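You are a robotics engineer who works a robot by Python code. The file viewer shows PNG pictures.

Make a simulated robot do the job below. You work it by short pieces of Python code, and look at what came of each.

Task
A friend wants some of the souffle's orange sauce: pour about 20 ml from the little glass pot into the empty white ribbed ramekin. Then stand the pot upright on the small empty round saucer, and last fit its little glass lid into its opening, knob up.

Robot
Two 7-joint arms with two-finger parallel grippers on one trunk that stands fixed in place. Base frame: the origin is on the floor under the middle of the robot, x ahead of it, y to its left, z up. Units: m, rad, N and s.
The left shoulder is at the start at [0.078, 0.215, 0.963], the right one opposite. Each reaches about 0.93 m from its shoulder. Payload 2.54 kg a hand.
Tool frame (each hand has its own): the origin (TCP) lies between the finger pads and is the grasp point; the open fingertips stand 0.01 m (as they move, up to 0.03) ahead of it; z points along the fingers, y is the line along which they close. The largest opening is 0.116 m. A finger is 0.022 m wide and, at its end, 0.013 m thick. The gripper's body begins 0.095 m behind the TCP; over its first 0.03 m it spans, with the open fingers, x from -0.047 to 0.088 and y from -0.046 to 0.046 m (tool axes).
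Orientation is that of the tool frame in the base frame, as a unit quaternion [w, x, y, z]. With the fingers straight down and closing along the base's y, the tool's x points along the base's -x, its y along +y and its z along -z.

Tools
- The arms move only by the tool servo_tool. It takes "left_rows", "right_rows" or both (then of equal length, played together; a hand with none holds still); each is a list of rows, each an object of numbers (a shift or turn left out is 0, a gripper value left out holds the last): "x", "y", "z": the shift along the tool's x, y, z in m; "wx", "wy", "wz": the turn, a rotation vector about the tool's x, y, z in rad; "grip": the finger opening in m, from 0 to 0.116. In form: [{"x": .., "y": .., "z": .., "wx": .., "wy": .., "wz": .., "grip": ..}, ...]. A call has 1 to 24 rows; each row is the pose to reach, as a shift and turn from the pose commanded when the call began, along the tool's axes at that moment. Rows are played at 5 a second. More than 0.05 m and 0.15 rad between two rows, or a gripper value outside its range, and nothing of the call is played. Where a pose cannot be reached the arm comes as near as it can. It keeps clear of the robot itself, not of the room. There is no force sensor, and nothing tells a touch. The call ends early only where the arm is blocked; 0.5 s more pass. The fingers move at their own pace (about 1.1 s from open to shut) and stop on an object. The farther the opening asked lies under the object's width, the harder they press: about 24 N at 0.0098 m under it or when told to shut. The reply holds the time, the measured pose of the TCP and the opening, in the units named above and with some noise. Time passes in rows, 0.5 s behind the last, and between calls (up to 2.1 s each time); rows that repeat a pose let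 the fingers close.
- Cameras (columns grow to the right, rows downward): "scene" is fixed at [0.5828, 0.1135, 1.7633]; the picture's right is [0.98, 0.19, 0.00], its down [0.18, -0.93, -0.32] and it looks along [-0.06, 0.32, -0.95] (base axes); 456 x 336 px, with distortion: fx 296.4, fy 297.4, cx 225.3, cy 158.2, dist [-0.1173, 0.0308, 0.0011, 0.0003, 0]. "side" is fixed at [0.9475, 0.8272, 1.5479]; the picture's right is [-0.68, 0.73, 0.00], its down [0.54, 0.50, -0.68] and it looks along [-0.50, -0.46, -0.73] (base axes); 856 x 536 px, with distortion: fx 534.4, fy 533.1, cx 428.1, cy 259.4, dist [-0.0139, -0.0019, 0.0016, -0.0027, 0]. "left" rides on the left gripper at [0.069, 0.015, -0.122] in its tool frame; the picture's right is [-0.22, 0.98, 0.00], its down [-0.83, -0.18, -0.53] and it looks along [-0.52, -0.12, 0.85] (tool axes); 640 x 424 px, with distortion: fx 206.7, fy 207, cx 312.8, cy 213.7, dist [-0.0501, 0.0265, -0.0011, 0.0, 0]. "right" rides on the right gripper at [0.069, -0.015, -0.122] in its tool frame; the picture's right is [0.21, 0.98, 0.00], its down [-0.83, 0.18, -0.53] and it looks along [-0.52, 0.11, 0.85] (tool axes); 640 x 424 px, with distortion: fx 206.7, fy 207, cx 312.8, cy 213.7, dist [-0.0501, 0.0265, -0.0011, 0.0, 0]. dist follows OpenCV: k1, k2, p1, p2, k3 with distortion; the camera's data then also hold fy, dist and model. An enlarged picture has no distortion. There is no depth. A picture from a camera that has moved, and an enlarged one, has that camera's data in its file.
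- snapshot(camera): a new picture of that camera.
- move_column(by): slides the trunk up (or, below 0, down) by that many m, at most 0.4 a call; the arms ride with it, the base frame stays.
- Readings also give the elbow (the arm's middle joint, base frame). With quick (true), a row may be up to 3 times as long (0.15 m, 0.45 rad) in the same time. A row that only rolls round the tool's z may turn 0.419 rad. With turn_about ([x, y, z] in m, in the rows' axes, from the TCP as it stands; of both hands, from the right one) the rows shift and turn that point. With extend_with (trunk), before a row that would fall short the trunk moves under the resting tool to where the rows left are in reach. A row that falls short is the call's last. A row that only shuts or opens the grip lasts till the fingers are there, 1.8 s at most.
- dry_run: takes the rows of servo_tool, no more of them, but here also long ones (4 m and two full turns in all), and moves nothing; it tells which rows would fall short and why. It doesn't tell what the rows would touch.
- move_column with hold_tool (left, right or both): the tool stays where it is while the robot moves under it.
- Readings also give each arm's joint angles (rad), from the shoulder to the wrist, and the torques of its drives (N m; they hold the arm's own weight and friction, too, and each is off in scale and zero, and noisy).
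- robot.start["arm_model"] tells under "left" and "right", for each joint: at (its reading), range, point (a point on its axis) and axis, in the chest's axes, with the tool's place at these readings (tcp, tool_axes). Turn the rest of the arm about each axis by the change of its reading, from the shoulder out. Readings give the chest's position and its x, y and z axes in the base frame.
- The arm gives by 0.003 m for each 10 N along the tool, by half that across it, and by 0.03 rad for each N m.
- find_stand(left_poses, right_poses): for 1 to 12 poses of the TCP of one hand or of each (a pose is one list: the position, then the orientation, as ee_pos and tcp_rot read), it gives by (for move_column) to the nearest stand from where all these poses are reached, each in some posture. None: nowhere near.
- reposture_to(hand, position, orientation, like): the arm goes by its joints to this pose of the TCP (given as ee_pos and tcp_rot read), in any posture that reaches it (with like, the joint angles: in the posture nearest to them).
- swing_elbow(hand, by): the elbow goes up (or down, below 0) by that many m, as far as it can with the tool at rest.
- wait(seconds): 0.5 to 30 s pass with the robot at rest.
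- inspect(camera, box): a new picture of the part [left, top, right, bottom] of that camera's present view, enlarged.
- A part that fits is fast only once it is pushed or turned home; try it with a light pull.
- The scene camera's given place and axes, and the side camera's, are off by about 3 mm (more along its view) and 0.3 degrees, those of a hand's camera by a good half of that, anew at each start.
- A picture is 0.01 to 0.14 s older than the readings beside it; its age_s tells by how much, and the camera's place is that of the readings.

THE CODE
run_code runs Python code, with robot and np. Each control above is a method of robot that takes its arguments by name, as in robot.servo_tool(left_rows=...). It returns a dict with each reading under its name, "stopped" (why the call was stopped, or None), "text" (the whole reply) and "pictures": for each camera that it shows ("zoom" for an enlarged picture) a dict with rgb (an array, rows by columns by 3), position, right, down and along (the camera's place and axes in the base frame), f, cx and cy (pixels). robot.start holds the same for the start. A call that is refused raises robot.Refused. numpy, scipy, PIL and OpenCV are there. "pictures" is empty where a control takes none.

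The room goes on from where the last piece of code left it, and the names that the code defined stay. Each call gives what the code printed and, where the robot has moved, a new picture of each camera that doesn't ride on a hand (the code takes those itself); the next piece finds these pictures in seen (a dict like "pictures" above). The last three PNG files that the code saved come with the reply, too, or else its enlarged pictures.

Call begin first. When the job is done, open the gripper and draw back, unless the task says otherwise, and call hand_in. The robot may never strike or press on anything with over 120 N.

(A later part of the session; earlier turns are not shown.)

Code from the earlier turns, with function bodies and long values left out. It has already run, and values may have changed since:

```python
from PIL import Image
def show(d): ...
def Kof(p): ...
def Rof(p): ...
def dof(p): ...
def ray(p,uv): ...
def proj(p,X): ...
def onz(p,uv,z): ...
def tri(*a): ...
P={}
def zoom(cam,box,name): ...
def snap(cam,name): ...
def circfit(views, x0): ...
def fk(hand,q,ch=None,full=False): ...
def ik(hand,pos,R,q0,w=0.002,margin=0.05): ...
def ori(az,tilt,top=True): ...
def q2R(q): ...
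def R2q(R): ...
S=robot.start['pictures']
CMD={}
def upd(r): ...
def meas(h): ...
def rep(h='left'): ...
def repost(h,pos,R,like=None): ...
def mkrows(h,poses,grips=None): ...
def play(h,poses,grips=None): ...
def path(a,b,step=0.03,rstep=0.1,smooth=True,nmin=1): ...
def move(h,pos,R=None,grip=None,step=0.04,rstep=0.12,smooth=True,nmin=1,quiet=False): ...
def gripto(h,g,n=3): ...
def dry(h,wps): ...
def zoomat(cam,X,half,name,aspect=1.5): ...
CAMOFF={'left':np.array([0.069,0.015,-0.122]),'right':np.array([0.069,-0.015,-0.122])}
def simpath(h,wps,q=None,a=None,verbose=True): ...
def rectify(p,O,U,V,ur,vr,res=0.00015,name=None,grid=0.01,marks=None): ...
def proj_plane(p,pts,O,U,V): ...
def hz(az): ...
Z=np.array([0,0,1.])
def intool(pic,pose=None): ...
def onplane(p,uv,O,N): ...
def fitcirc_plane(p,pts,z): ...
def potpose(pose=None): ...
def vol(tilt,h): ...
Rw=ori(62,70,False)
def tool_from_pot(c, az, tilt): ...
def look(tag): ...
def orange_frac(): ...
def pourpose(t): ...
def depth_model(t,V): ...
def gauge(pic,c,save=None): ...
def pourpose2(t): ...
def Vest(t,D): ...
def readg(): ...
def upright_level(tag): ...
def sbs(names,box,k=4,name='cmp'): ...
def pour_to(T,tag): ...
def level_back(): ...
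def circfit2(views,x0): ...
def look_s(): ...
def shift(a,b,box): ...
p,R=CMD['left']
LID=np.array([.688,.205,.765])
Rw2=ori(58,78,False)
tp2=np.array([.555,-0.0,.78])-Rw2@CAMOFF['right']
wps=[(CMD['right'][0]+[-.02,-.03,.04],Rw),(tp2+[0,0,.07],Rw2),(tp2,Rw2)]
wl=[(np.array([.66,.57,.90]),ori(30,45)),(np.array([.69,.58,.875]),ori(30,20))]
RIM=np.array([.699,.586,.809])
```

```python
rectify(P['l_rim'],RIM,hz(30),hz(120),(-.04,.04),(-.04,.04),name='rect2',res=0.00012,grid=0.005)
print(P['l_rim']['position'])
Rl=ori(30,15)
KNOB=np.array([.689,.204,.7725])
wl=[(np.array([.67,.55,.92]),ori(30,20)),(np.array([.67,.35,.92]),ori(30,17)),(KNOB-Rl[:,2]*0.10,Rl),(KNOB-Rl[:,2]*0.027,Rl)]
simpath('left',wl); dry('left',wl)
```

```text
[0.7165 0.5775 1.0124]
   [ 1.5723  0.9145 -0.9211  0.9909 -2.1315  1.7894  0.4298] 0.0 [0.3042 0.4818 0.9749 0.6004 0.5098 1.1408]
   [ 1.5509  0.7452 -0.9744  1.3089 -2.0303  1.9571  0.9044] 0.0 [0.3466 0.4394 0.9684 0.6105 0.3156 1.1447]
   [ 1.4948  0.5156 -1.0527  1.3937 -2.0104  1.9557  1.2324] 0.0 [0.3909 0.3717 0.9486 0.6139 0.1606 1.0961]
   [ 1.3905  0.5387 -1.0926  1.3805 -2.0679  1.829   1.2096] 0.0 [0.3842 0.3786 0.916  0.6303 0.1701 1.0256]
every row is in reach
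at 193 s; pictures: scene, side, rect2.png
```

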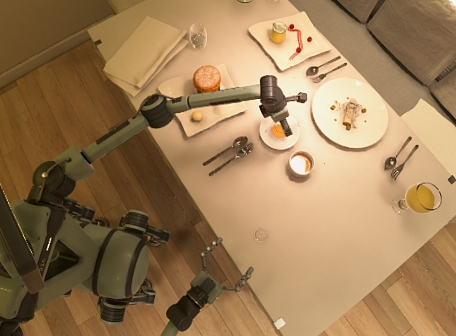

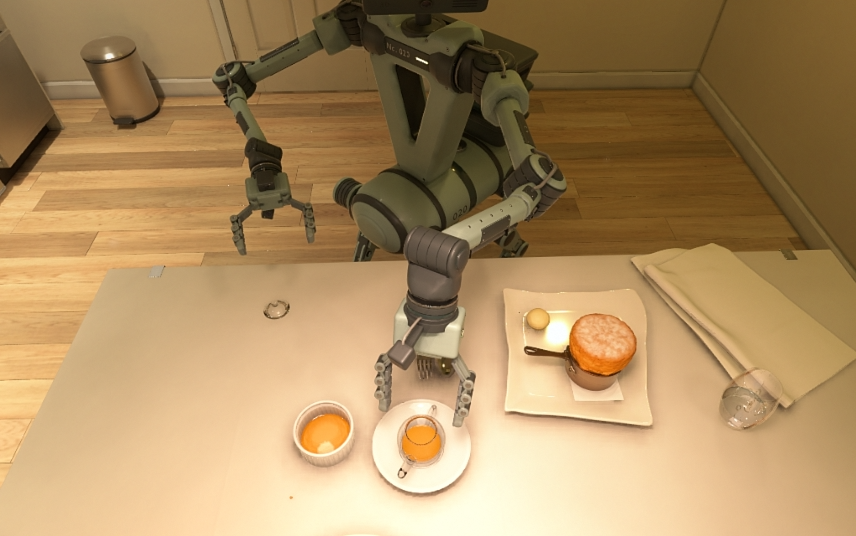

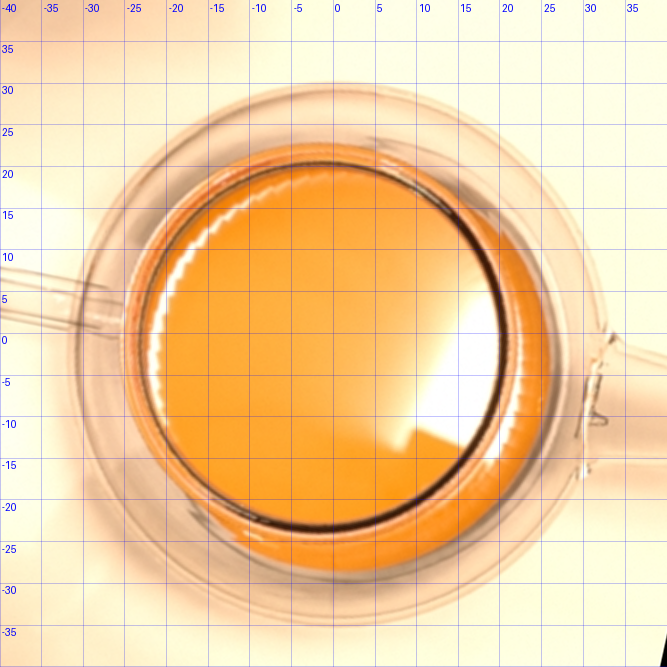

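```python
RIM=np.array([.6985,.5841,.809])
Rl=ori(25,17)
move('left',[.68,.54,.895],ori(28,20),grip=0.03,quiet=True)
move('left',[.68,.30,.89],Rl,quiet=True)
move('left',KNOB-Rl[:,2]*0.075,Rl,step=0.025)
upd(robot.wait(seconds=0.5))
zoomat('left',KNOB,45,'l_k0')
rectify(P['l_k0'],KNOB*[1,1,0]+[0,0,.7558],hz(25),hz(115),(-.04,.04),(-.04,.04),name='rect2',res=0.00012,grid=0.005)
zoomat('right',KNOB+[0,0,.02],45,'r_k0')
rectify(P['r_k0'],LID*[1,1,0],hz(-33),Z,(-.06,.06),(.74,.85),name='rect',res=0.00016,grid=0.005)
```

```text
left t 198.4 pos [0.6683 0.1949 0.8437] err mm [-0.8  0.2 -0.5] rot err deg [-0.11 -0.11  0.1 ] grip 0.0298 stopped None
   q [1.435, 0.581, -1.131, 1.477, -2.021, 1.82, 1.194] tq [28.82, 0.83, 9.53, 1.66, -0.46, -0.27, -0.12] elbow [0.3787, 0.3917, 0.9558] chest [0.0476, 0.0005, 0.9862]
at 199 s; pictures: scene, side, rect2.png, r_k0.png, rect.png
```

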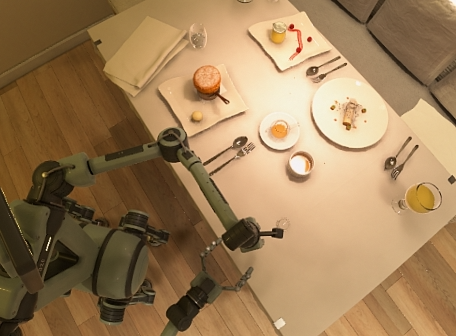

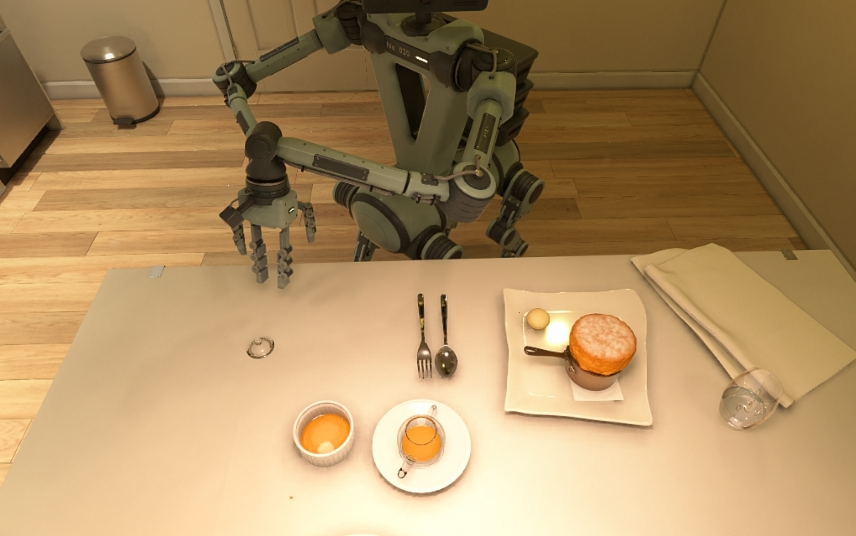

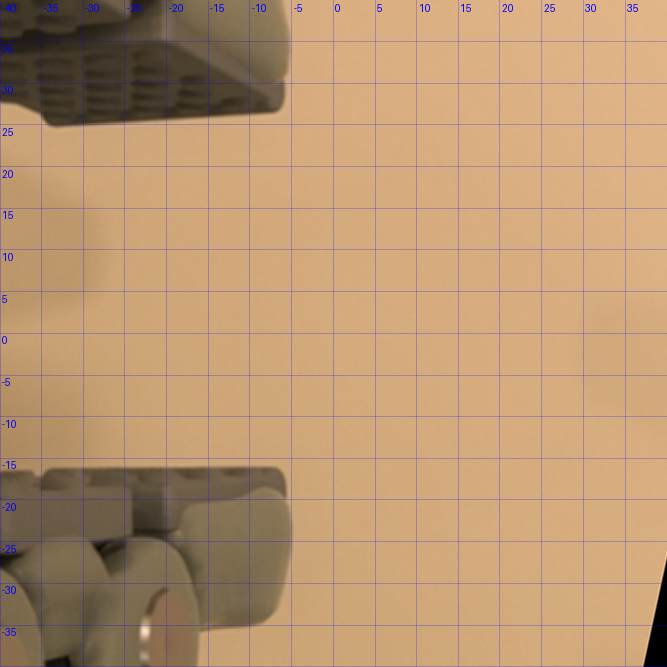

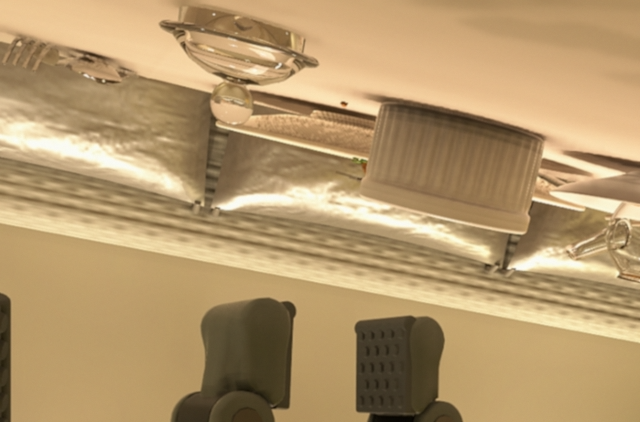

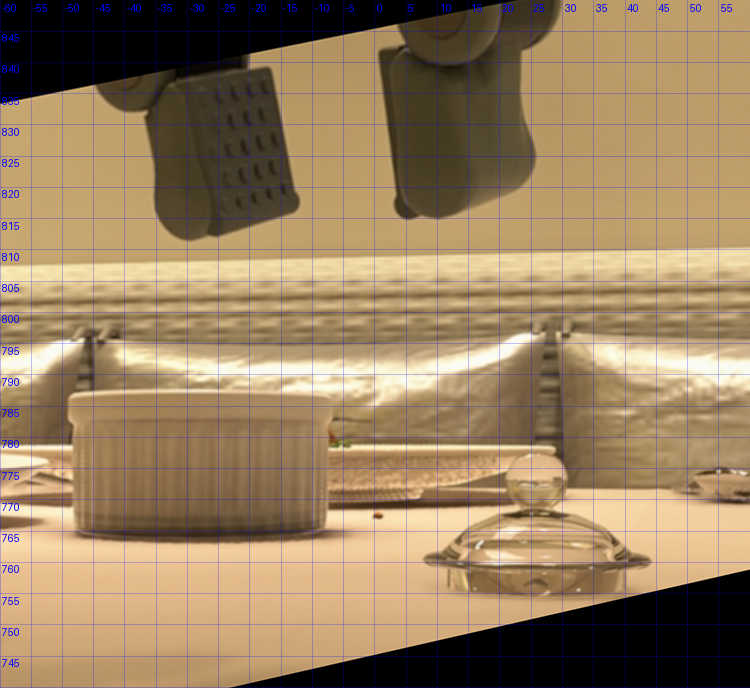

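```python
zoom('side',[220,315,300,380],'s_lid2a')
upd(robot.wait(seconds=2));rep();rep('right')
zoom('side',[220,315,300,380],'s_lid2')
print('shift px',shift('s_lid2a','s_lid2',[250,130,620,420]))
sd=snap('side','s_now')
print('before',onz(S['side'],(276,309),.755),'now',onz(sd,(260,348),.755))
df=np.abs(sd['rgb'].astype(int)-S['side']['rgb'].astype(int)).sum(2).clip(0,255).astype(np.uint8)
Image.fromarray(df).save('diff.png')
Image.fromarray(P['s_lid2']['rgb']).save('s_lid2.png')
snap('left','l3')
```

```text
left t 201.1 pos [0.6683 0.1953 0.8441] err mm [-0.8  0.6 -0.1] rot err deg [-0.23 -0.01 -0.05] grip 0.0298 stopped None
   q [1.436, 0.583, -1.129, 1.477, -2.019, 1.82, 1.192] tq [28.43, 0.51, 9.44, 1.57, -0.54, -0.23, -0.13] elbow [0.3787, 0.3917, 0.9558] chest [0.0475, 0.0005, 0.9862]
right t 201.1 pos [0.6135 0.1228 0.8224] err mm [0.4 1.5 0.3] rot err deg [-0.14 -0.09  0.21] grip 0.1159 stopped None
   q [1.152, 0.567, -1.393, 1.831, -2.625, 0.326, -2.424] tq [15.84, -1.0, 9.81, 3.35, -0.4, -1.21, 0.05] elbow [0.3577, -0.3849, 0.8664] chest [0.0475, 0.0005, 0.9862]
shift px [ 0.0028 -0.0001]
before [0.6892 0.2019 0.755 ] now [0.7604 0.2523 0.755 ]
at 201 s; pictures: scene, side, diff.png, s_lid2.png, l3.png
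```

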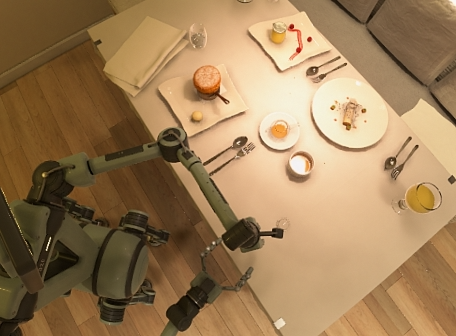

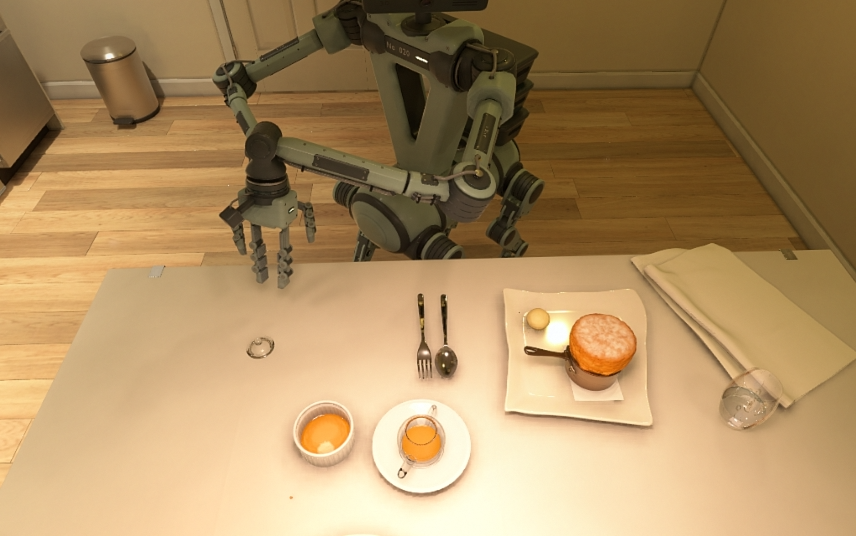

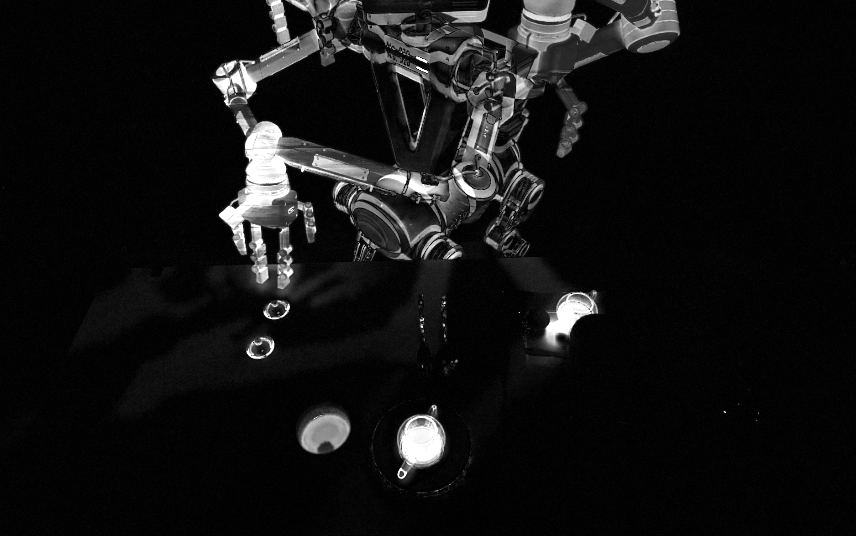

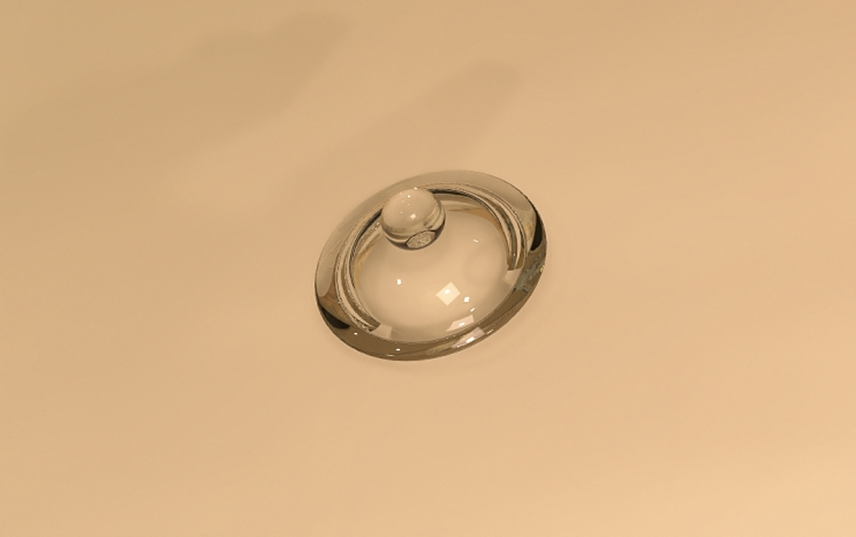

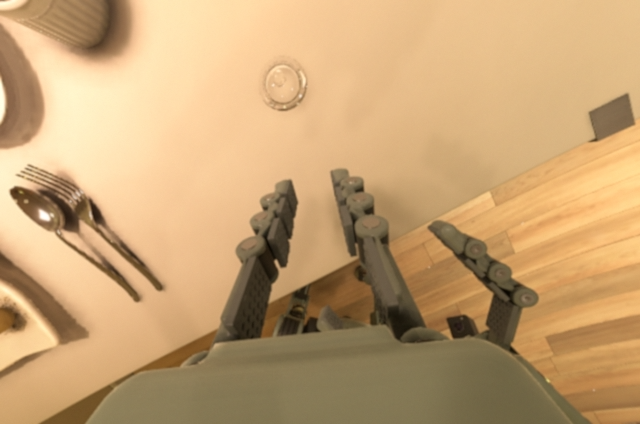

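```python
KNOB=np.array([.760,.2525,.7725])
dry('left',[(KNOB-Rl[:,2]*0.075,Rl),(KNOB-Rl[:,2]*0.027,Rl)])
move('left',KNOB-Rl[:,2]*0.075,Rl,step=0.02)
upd(robot.wait(seconds=0.5))
def look_k(half=45):
    zoomat('left',KNOB,half,'l_k0')
    rectify(P['l_k0'],KNOB*[1,1,0]+[0,0,.7558],hz(25),hz(115),(-.04,.04),(-.04,.04),name='rect2',res=0.00012,grid=0.005)
    zoomat('right',KNOB+[0,0,.015],34,'r_k0')
    rectify(P['r_k0'],KNOB*[1,1,0],hz(-39),Z,(-.05,.05),(.74,.83),name='rect',res=0.00013,grid=0.005)
look_k()
```

```text
every row is in reach
left t 202.8 pos [0.7391 0.2435 0.8446] err mm [-1.   0.3  0.4] rot err deg [-0.13 -0.    0.1 ] grip 0.0298 stopped None
   q [1.489, 0.517, -1.152, 1.131, -2.054, 1.71, 0.944] tq [31.18, 0.3, 8.23, 2.21, -0.54, -0.43, -0.04] elbow [0.3909, 0.3692, 0.9695] chest [0.0475, 0.0005, 0.9862]
at 203 s; pictures: scene, side, rect2.png, r_k0.png, rect.png
```

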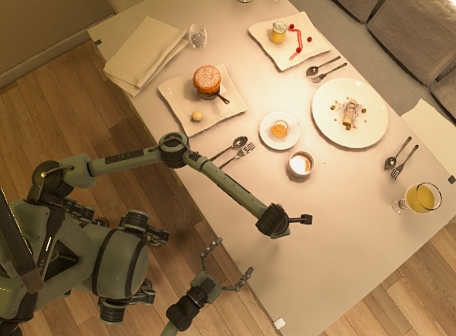

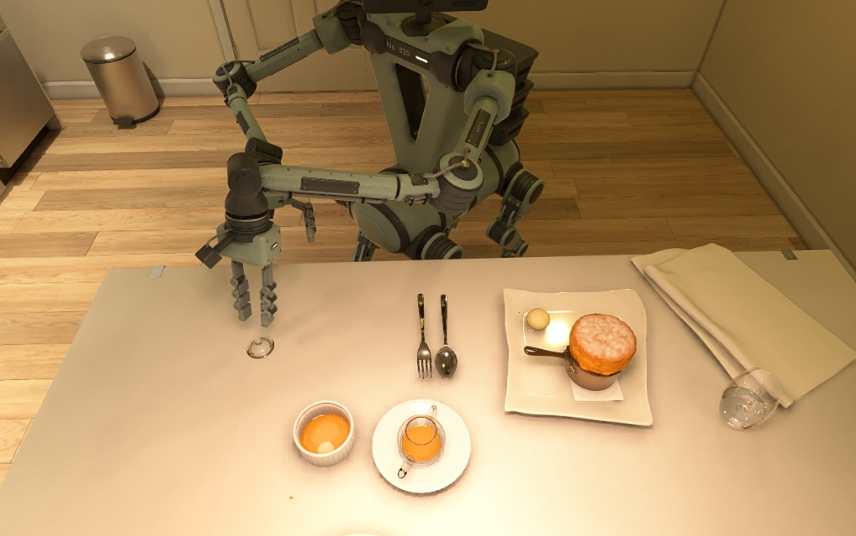

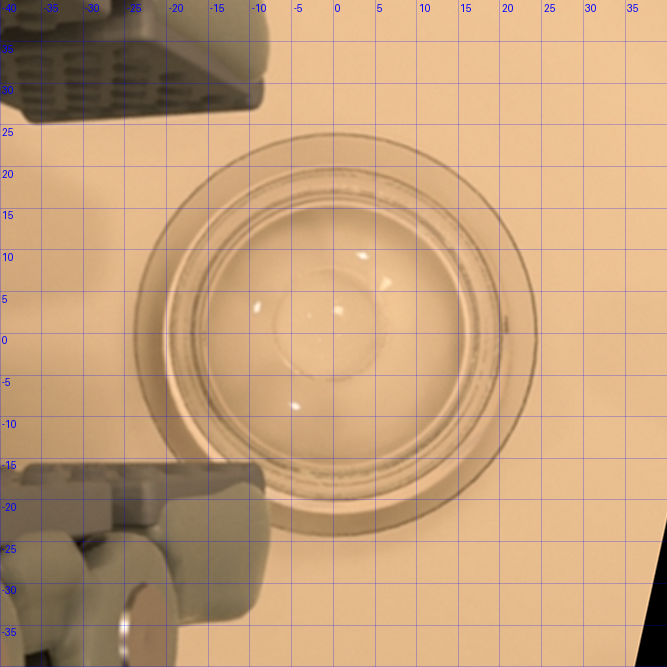

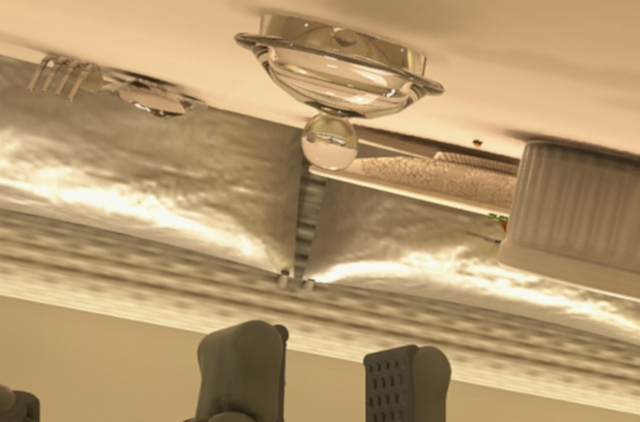

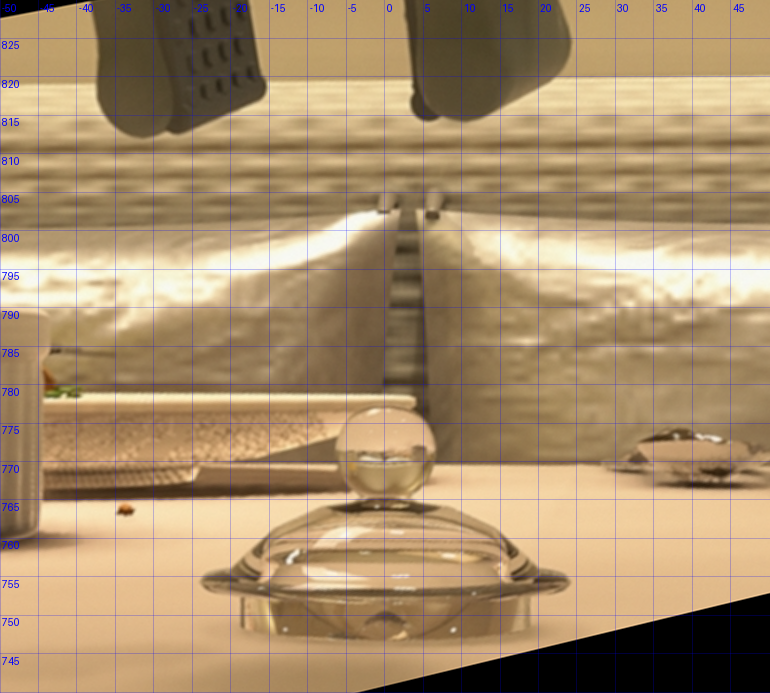

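```python
KNOB=np.array([.7602,.2524,.771])
Tk=KNOB-Rl[:,2]*0.0262
move('left',Tk-Rl[:,2]*0.007,Rl,grip=0.024,step=0.01)
upd(robot.wait(seconds=0.5));rep()
look_k()
```

```text
left t 205.0 pos [0.7514 0.2508 0.8019] err mm [-0.   2.5 -0.8] rot err deg [-0.13 -0.    0.1 ] grip 0.0243 stopped None
   q [1.436, 0.508, -1.171, 1.086, -2.079, 1.628, 0.925] tq [31.31, -0.3, 8.31, 2.25, -0.5, -0.37, -0.08] elbow [0.3928, 0.3665, 0.9519] chest [0.0476, 0.0005, 0.9862]
left t 205.5 pos [0.7513 0.2505 0.8022] err mm [-0.1  2.2 -0.5] rot err deg [-0.22 -0.14  0.08] grip 0.0243 stopped None
   q [1.436, 0.508, -1.171, 1.087, -2.079, 1.628, 0.925] tq [32.19, 0.83, 8.13, 2.29, -0.46, -0.35, -0.11] elbow [0.3928, 0.3665, 0.9519] chest [0.0475, 0.0005, 0.9862]
at 206 s; pictures: scene, side, rect2.png, r_k0.png, rect.png
```

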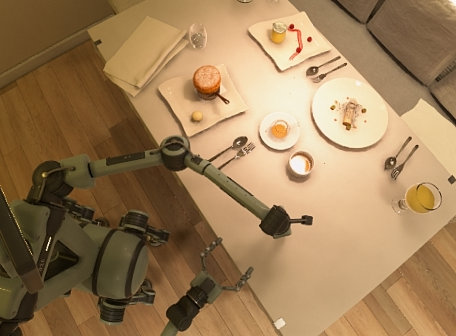

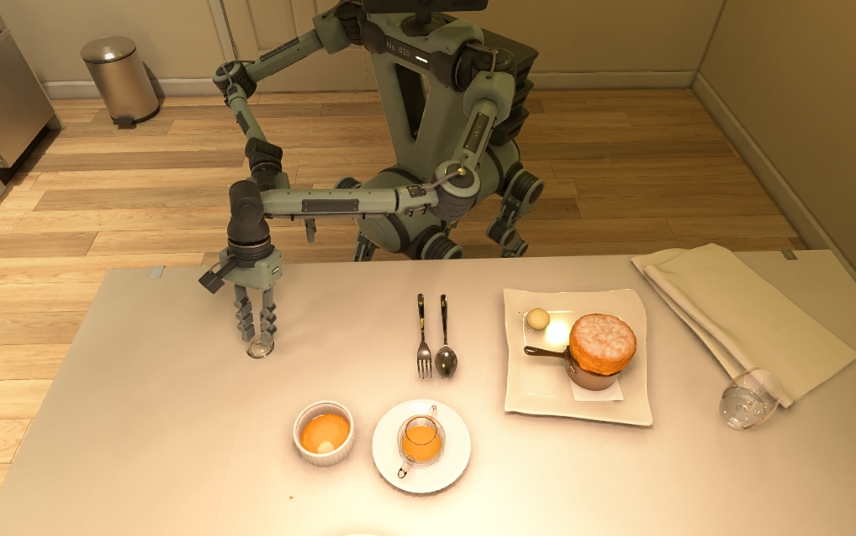

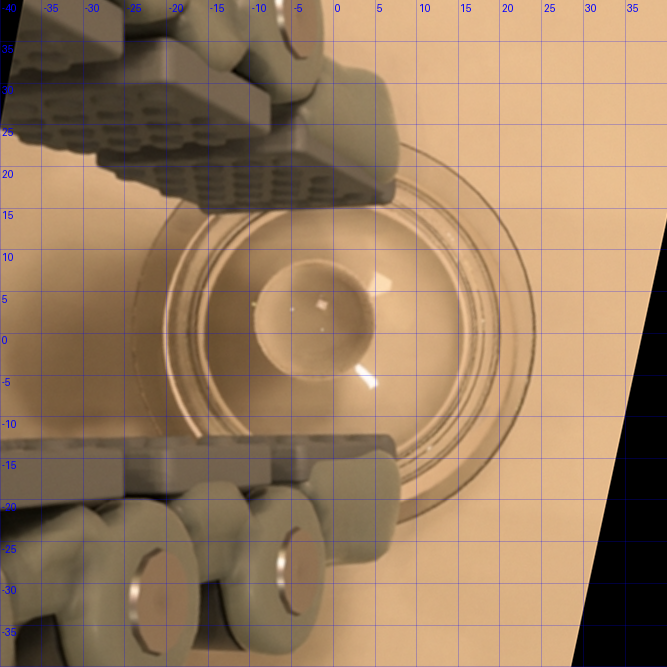

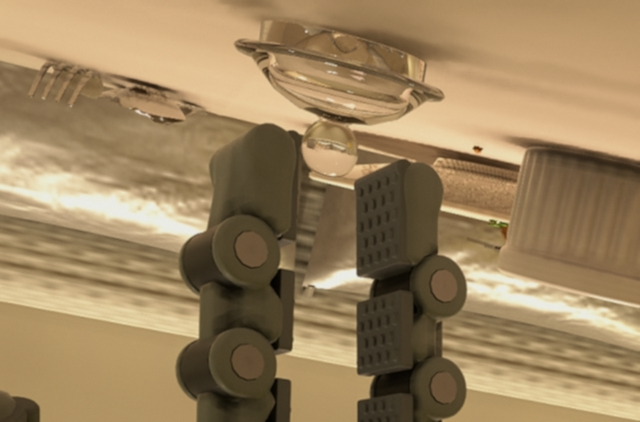

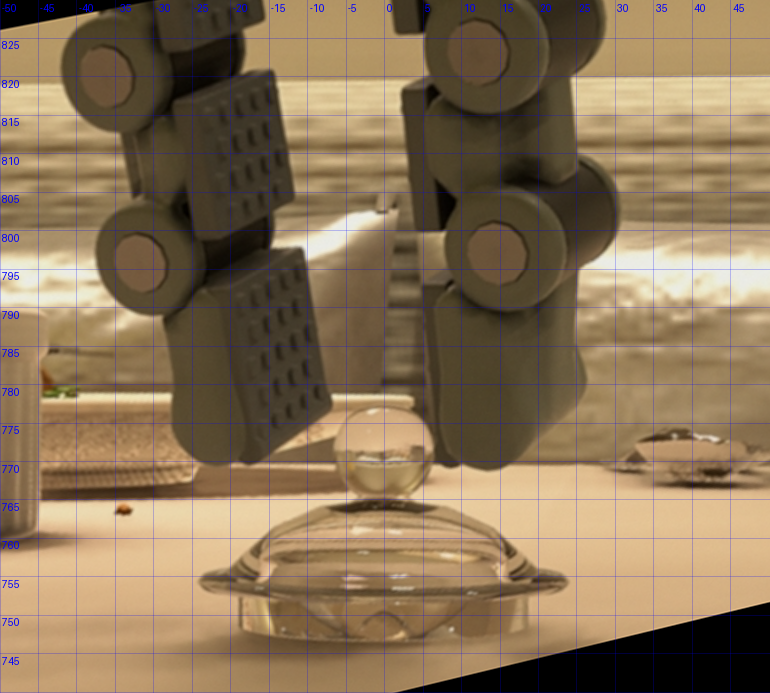

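```python
p,R=CMD['left']
move('left',p+R[:,2]*0.0055,R,step=0.002,grip=0.019)
upd(robot.wait(seconds=0.5));rep()
look_k()
```

```text
left t 207.2 pos [0.7531 0.2494 0.7975] err mm [0.2 0.4 0. ] rot err deg [-0.13 -0.    0.1 ] grip 0.019 stopped None
   q [1.431, 0.504, -1.173, 1.073, -2.082, 1.616, 0.92] tq [31.63, -0.04, 7.92, 2.08, -0.5, -0.4, -0.12] elbow [0.3905, 0.3665, 0.952] chest [0.0475, 0.0005, 0.9862]
left t 207.7 pos [0.7531 0.2492 0.7975] err mm [0.2 0.2 0. ] rot err deg [-0.08 -0.22  0.1 ] grip 0.019 stopped None
   q [1.429, 0.504, -1.173, 1.073, -2.082, 1.616, 0.92] tq [31.84, 0.69, 8.32, 2.74, -0.5, -0.38, -0.02] elbow [0.3905, 0.3665, 0.952] chest [0.0475, 0.0005, 0.9862]
at 208 s; pictures: scene, side, rect2.png, r_k0.png, rect.png
```

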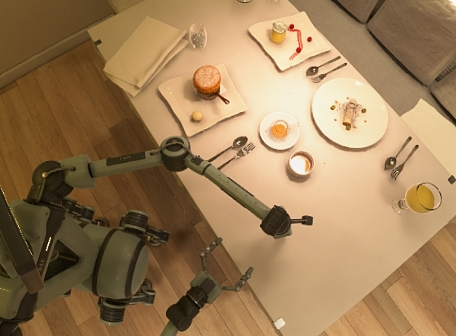

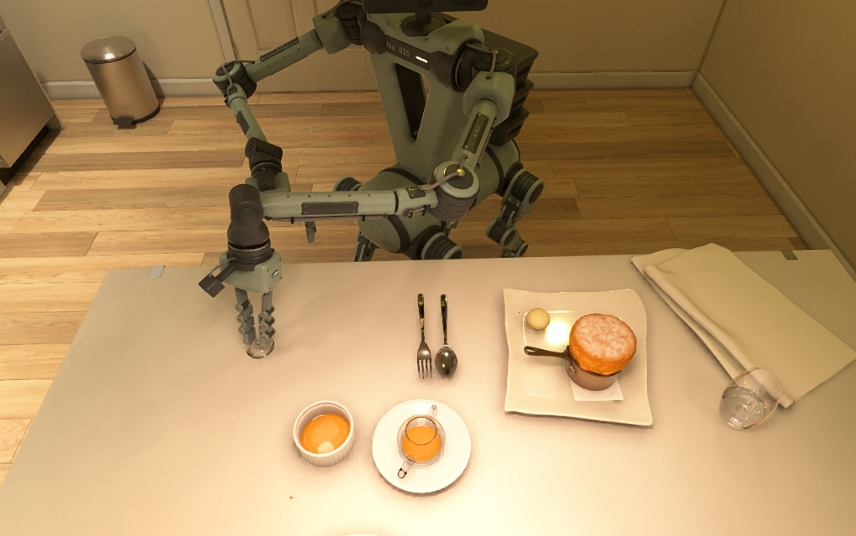

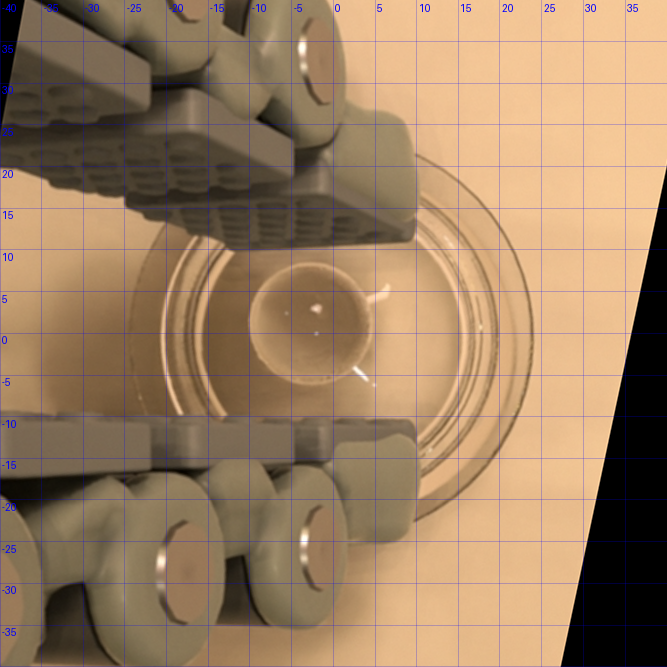

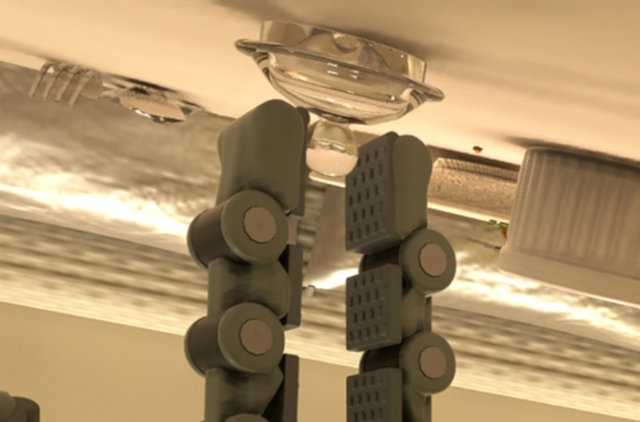

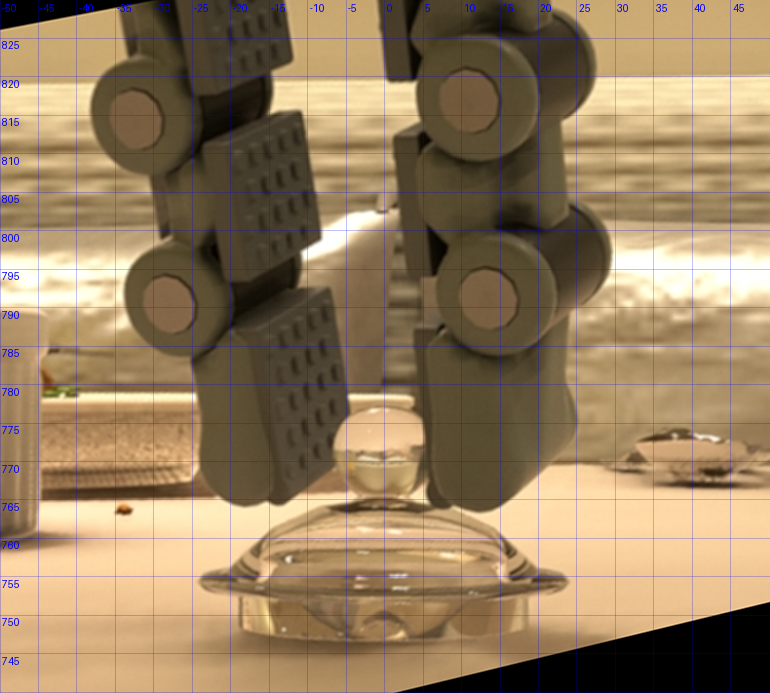

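```python
play('left',[CMD['left']]*7,[0.0155,0.012,0.009,0.006,0.006,0.006,0.006]);rep()
KG=meas('left'); KGc=CMD['left']
zoom('left',[260,135,380,215],'l_kg')
p,R=CMD['left']
move('left',p+[0,0,.012],R,step=0.003)
upd(robot.wait(seconds=0.5));rep()
zoom('left',[260,135,380,215],'l_kl')
zoomat('right',KNOB+[0,0,.015],34,'r_k0')
rectify(P['r_k0'],KNOB*[1,1,0],hz(-39),Z,(-.05,.05),(.74,.83),name='rect',res=0.00013,grid=0.005)
```

```text
left t 209.2 pos [0.753  0.2493 0.7974] err mm [ 0.1  0.3 -0.1] rot err deg [-0.11 -0.11  0.1 ] grip 0.0133 stopped None
   q [1.429, 0.504, -1.173, 1.073, -2.082, 1.616, 0.92] tq [32.34, 0.29, 7.9, 2.46, -0.51, -0.32, -0.07] elbow [0.3905, 0.3665, 0.952] chest [0.0475, 0.0005, 0.9862]
left t 210.9 pos [0.7523 0.2493 0.8081] err mm [-0.6  0.3 -1.4] rot err deg [-0.11 -0.11  0.1 ] grip 0.0133 stopped None
   q [1.449, 0.503, -1.169, 1.073, -2.075, 1.635, 0.916] tq [32.94, 0.06, 8.41, 2.0, -0.52, -0.41, -0.11] elbow [0.3943, 0.3704, 0.9573] chest [0.0475, 0.0005, 0.9862]
left t 211.4 pos [0.7524 0.2491 0.8081] err mm [-0.5  0.1 -1.4] rot err deg [-0.11 -0.11  0.1 ] grip 0.0133 stopped None
   q [1.449, 0.503, -1.169, 1.073, -2.075, 1.635, 0.916] tq [31.77, -0.06, 8.09, 2.38, -0.49, -0.35, -0.04] elbow [0.391, 0.3657, 0.9579] chest [0.0475, 0.0005, 0.9862]
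at 211 s; pictures: scene, side, l_kl.png, r_k0.png, rect.png
```

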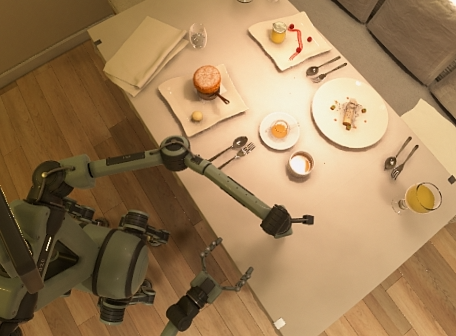

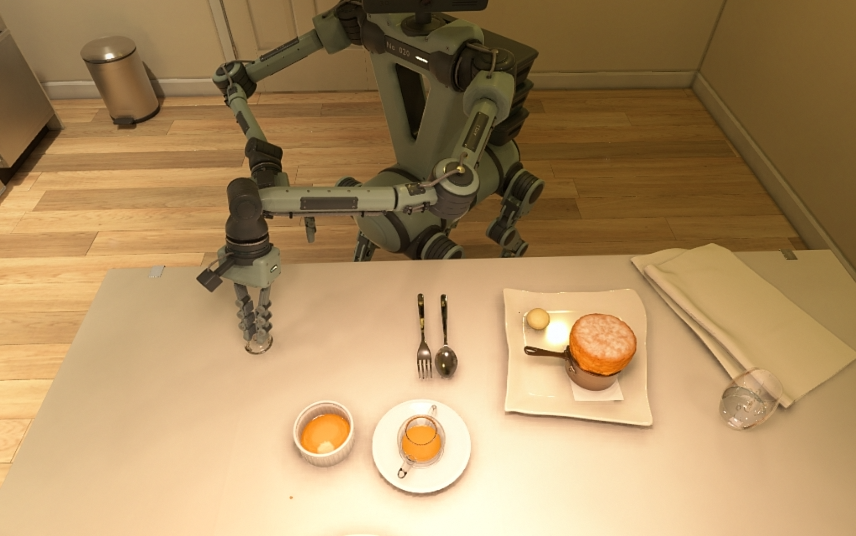

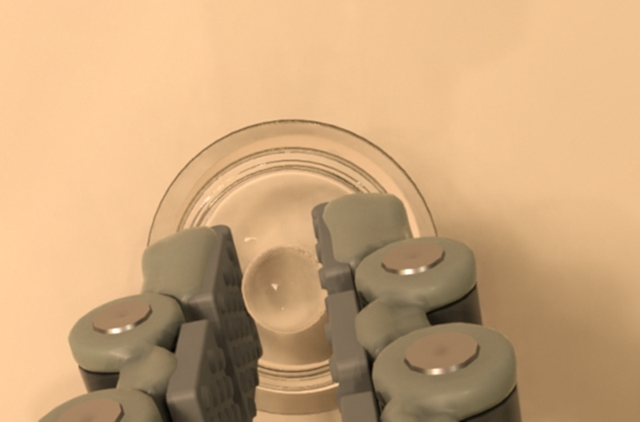

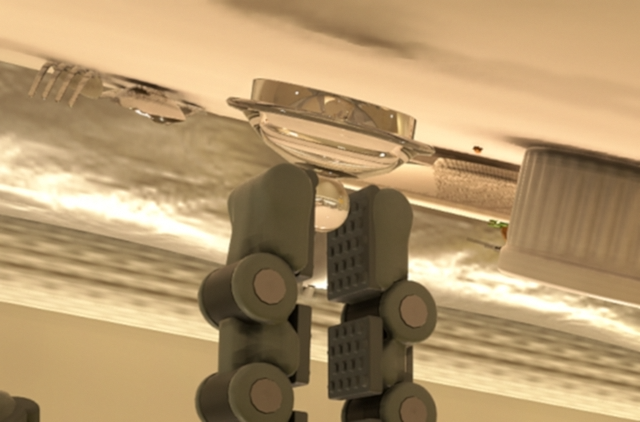

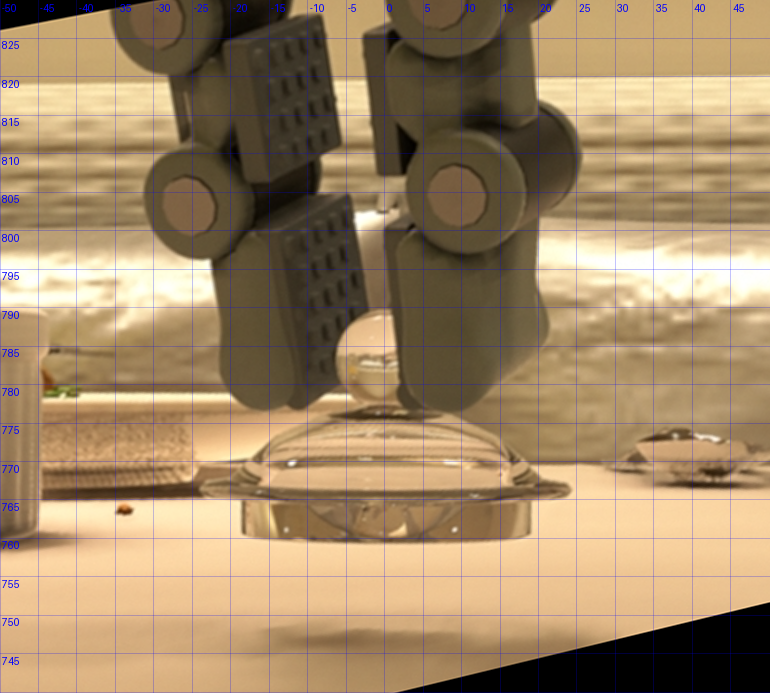

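```python
fl_t=Rl.T@(np.array([.7601,.2521,.7545])-np.array([.753,.2493,.7974])); print(fl_t)
Rp_=ori(30,17)
def tool_from_lid(c): return np.array(c)-Rp_@fl_t,Rp_
wl=[(CMD['left'][0]+[-.01,0,.075],Rl),(np.array([.70,.45,.89]),Rp_),tool_from_lid([RIM[0],RIM[1],.845]),tool_from_lid([RIM[0],RIM[1],.81])]
dry('left',wl)
for w in wl[:3]: move('left',*w,step=0.02,rstep=0.05)
Rw3=ori(66,72,False); tp3=np.array([.58,.22,.822])-Rw3@CAMOFF['right']
wr=[(CMD['right'][0]+[0,0,.07],Rw2),(tp3+[0,0,.04],Rw3),(tp3,Rw3)]
simpath('right',wr);dry('right',wr)
```

```text
[-0.0053  0.0005  0.0433]
every row is in reach
left t 212.8 pos [0.7442 0.2491 0.8852] err mm [1.3 0.1 0.7] rot err deg [-0.24 -0.01  0.06] grip 0.0133 stopped None
   q [1.562, 0.496, -1.145, 1.07, -2.037, 1.752, 0.902] tq [31.99, 0.05, 8.16, 1.77, -0.43, -0.34, -0.1] elbow [0.3935, 0.364, 0.9903] chest [0.0475, 0.0005, 0.9862]
left t 216.5 pos [0.7008 0.4512 0.8895] err mm [ 0.8  1.2 -0.5] rot err deg [-0.08  0.2  -0.01] grip 0.0133 stopped None
   q [1.548, 0.833, -1.107, 1.087, -2.002, 1.731, 0.677] tq [28.42, 0.31, 8.16, 1.91, -0.39, -0.47, -0.06] elbow [0.3301, 0.4631, 0.9908] chest [0.0475, 0.0005, 0.9862]
left t 219.1 pos [0.6912 0.581  0.8883] err mm [-0.5  0.3  0.4] rot err deg [-0.08  0.2  -0.01] grip 0.0133 stopped None
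   q [1.611, 0.864, -1.114, 0.737, -2.026, 1.632, 0.321] tq [27.98, -0.8, 5.52, 2.71, -0.28, -0.63, -0.18] elbow [0.3169, 0.471, 1.0063] chest [0.0475, 0.0006, 0.9862]
   [ 1.3812  0.5845 -1.4075  1.8866 -2.4128  0.4122 -2.4177] 0.0 [ 0.376  -0.3924  0.9086  0.4913 -0.0736  0.941 ]
   [ 1.5726 -0.0548 -1.5729  1.2618 -2.0377  0.352  -2.646 ] 0.0 [ 0.4263 -0.1766  0.9631  0.5312  0.1474  0.9626]
   [ 1.4865 -0.0566 -1.5755  1.2543 -2.1406  0.3282 -2.6243] 0.0 [ 0.425  -0.176   0.9331  0.5313  0.1474  0.9226]
every row is in reach
at 219 s; pictures: scene, side
```

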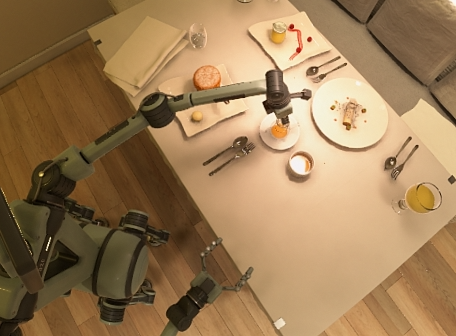

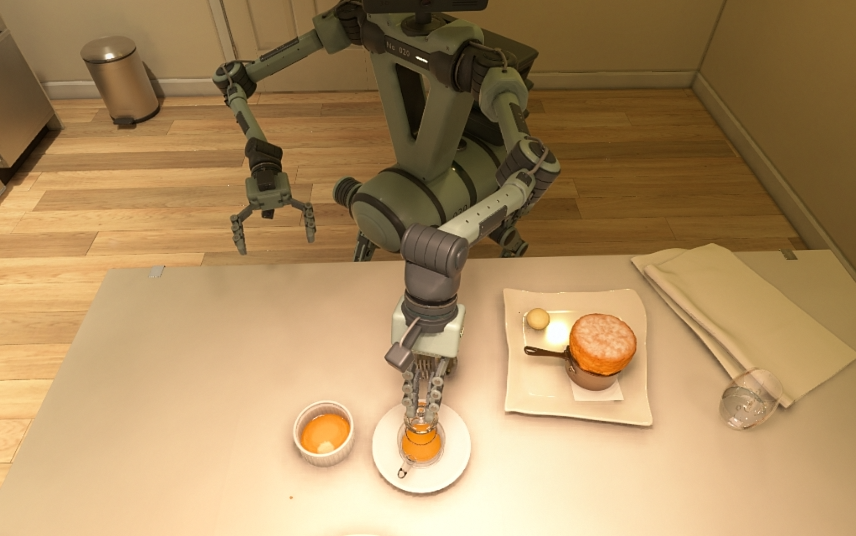

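```python
for w in wr[:2]: move('right',*w,quiet=True)
move('right',*wr[2],step=0.015)
move('left',*tool_from_lid([RIM[0],RIM[1],.819]),step=0.006)
upd(robot.wait(seconds=0.5))
def look_p():
    zoomat('right',RIM+[0,0,.003],34,'r_p')
    rectify(P['r_p'],RIM*[1,1,0],hz(-18),Z,(-.045,.045),(.785,.85),name='rect',res=0.00011,grid=0.005)
    zoom('left',[260,145,380,225],'l_p')
    rectify(P['l_p'],RIM,hz(30),hz(120),(-.036,.036),(-.036,.036),name='rect2',res=0.00011,grid=0.005)
    zoom('side',[385,405,460,465],'s_p')
look_p()
```

```text
right t 224.0 pos [0.623  0.3516 0.8526] err mm [0.8 0.  2.7] rot err deg [ 0.32 -0.22  0.19] grip 0.1159 stopped None
   q [1.463, -0.059, -1.614, 1.241, -2.213, 0.279, -2.562] tq [17.67, -2.1, 9.67, 1.1, -0.4, -1.24, 0.06] elbow [0.4266, -0.1749, 0.9469] chest [0.0475, 0.0005, 0.9862]
left t 225.5 pos [0.6917 0.5812 0.8614] err mm [ 0.   0.5 -0.5] rot err deg [-0.08  0.2  -0.01] grip 0.0133 stopped None
   q [1.555, 0.887, -1.11, 0.777, -2.011, 1.595, 0.344] tq [27.24, 0.46, 6.32, 2.92, -0.24, -0.55, -0.1] elbow [0.3132, 0.4722, 0.9896] chest [0.0476, 0.0006, 0.9862]
at 226 s; pictures: scene, side, l_p.png, rect2.png, s_p.png
```

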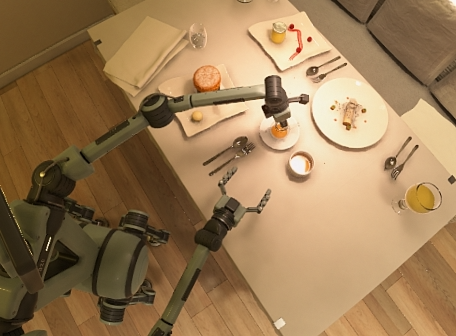

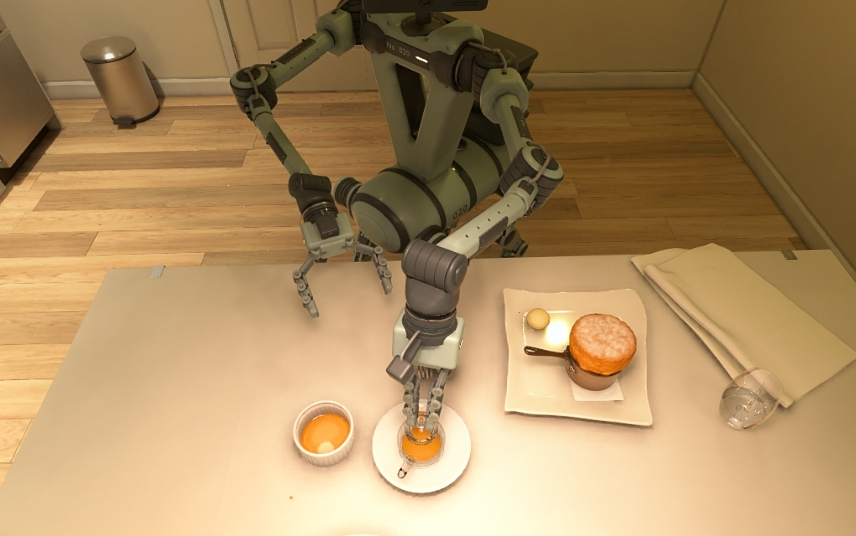

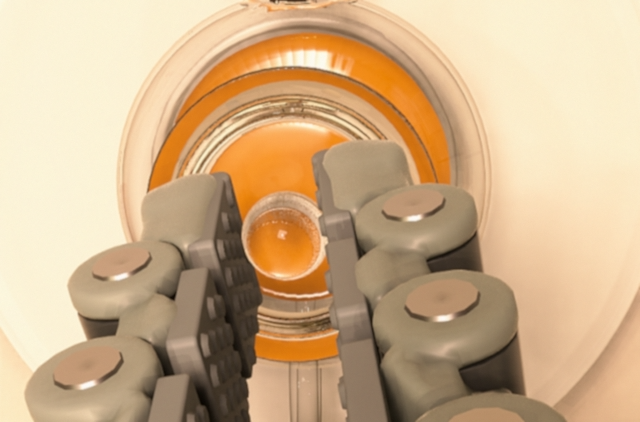

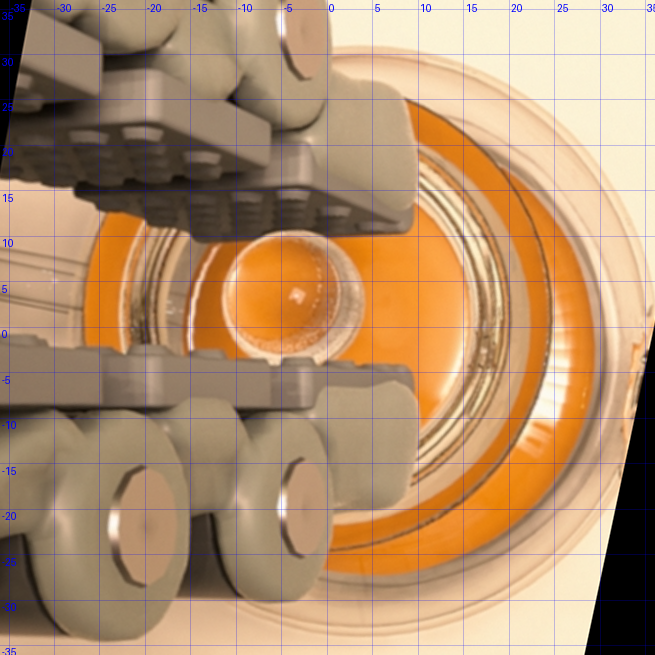

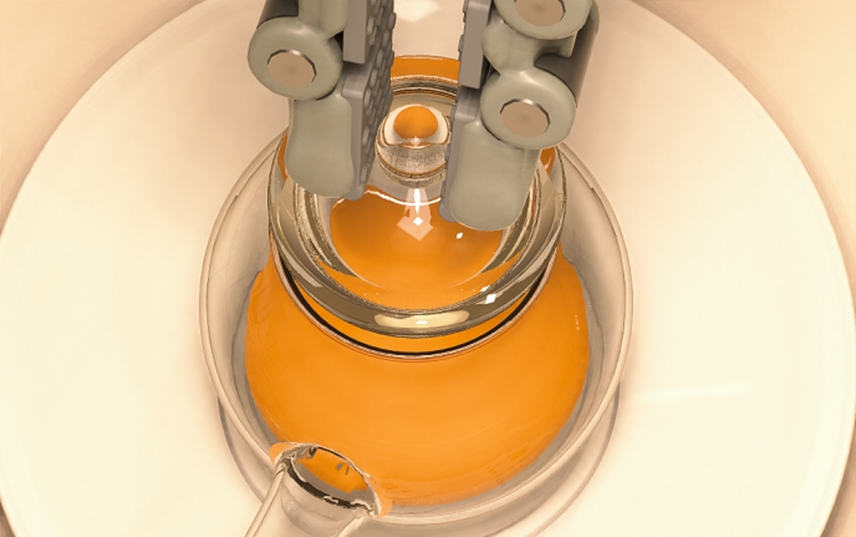

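View /workdir/runs/start0/rect.png

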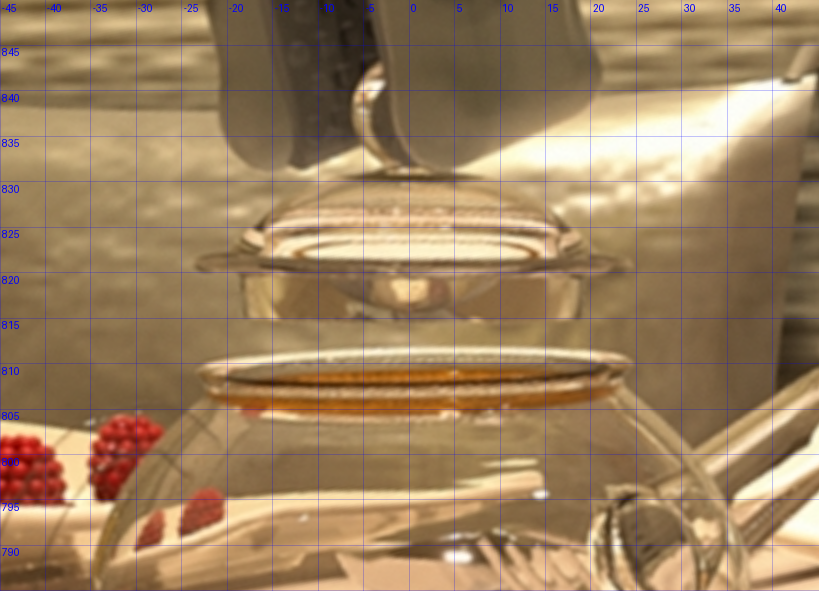

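```python
lp=P['l_p']
fl,sd=fitcirc_plane(lp,[(149,187),(165,140),(200,97),(250,72),(300,67),(350,77),(395,105),(425,148),(437,180),(300,360),(270,359),(330,357)],.8185);print('flange',fl,sd)
be,sd=fitcirc_plane(lp,[(117,178),(130,110),(165,50),(220,7),(385,3),(440,45),(478,110),(491,175),(484,230),(124,230)],.7835);print('belly',be,sd)
print('offset mm',(fl[:2]-be[:2])*1000)
sp=P['s_p']
print('side flange',fitcirc_plane(sp,[(268,200),(568,205),(420,337),(310,295),(525,298),(420,55)],.8185))
print('side rim',fitcirc_plane(sp,[(420,361),(300,308),(540,298),(350,347),(490,345),(278,265)],.809))
```

```text
flange [0.6985 0.5845 0.0245] 0.0001122473954805239
belly [0.7002 0.585  0.0368] 0.0001908496747977514
offset mm [-1.6482 -0.5399]
side flange (array([0.6966, 0.5827, 0.0244]), np.float64(0.0001495018719984954))
side rim (array([0.6968, 0.5826, 0.024 ]), np.float64(0.00013177410657001887))
at 226 s; pictures: none, as the robot has not moved
```

```python
p0,R=CMD['left']
move('left',p0+[0,0,-.0075],R,step=0.0015)
upd(robot.wait(seconds=0.5));rep()
look_p(); Image.open('rect.png').save('rect.png')
```

```text
left t 227.8 pos [0.6903 0.581  0.8552] err mm [-1.4  0.3  0.8] rot err deg [-0.08  0.2  -0.01] grip 0.0133 stopped None
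   q [1.538, 0.895, -1.108, 0.792, -2.005, 1.585, 0.353] tq [27.17, 0.09, 6.22, 2.38, -0.31, -0.56, -0.06] elbow [0.3105, 0.4781, 0.9916] chest [0.0475, 0.0005, 0.9862]
left t 228.3 pos [0.6903 0.5809 0.8553] err mm [-1.4  0.2  0.9] rot err deg [-0.08  0.2  -0.01] grip 0.0133 stopped None
   q [1.538, 0.895, -1.108, 0.792, -2.007, 1.585, 0.353] tq [27.95, 0.23, 6.58, 2.87, -0.3, -0.51, -0.05] elbow [0.3105, 0.4781, 0.9916] chest [0.0475, 0.0005, 0.9862]
at 228 s; pictures: scene, side, rect2.png, s_p.png, rect.png
```

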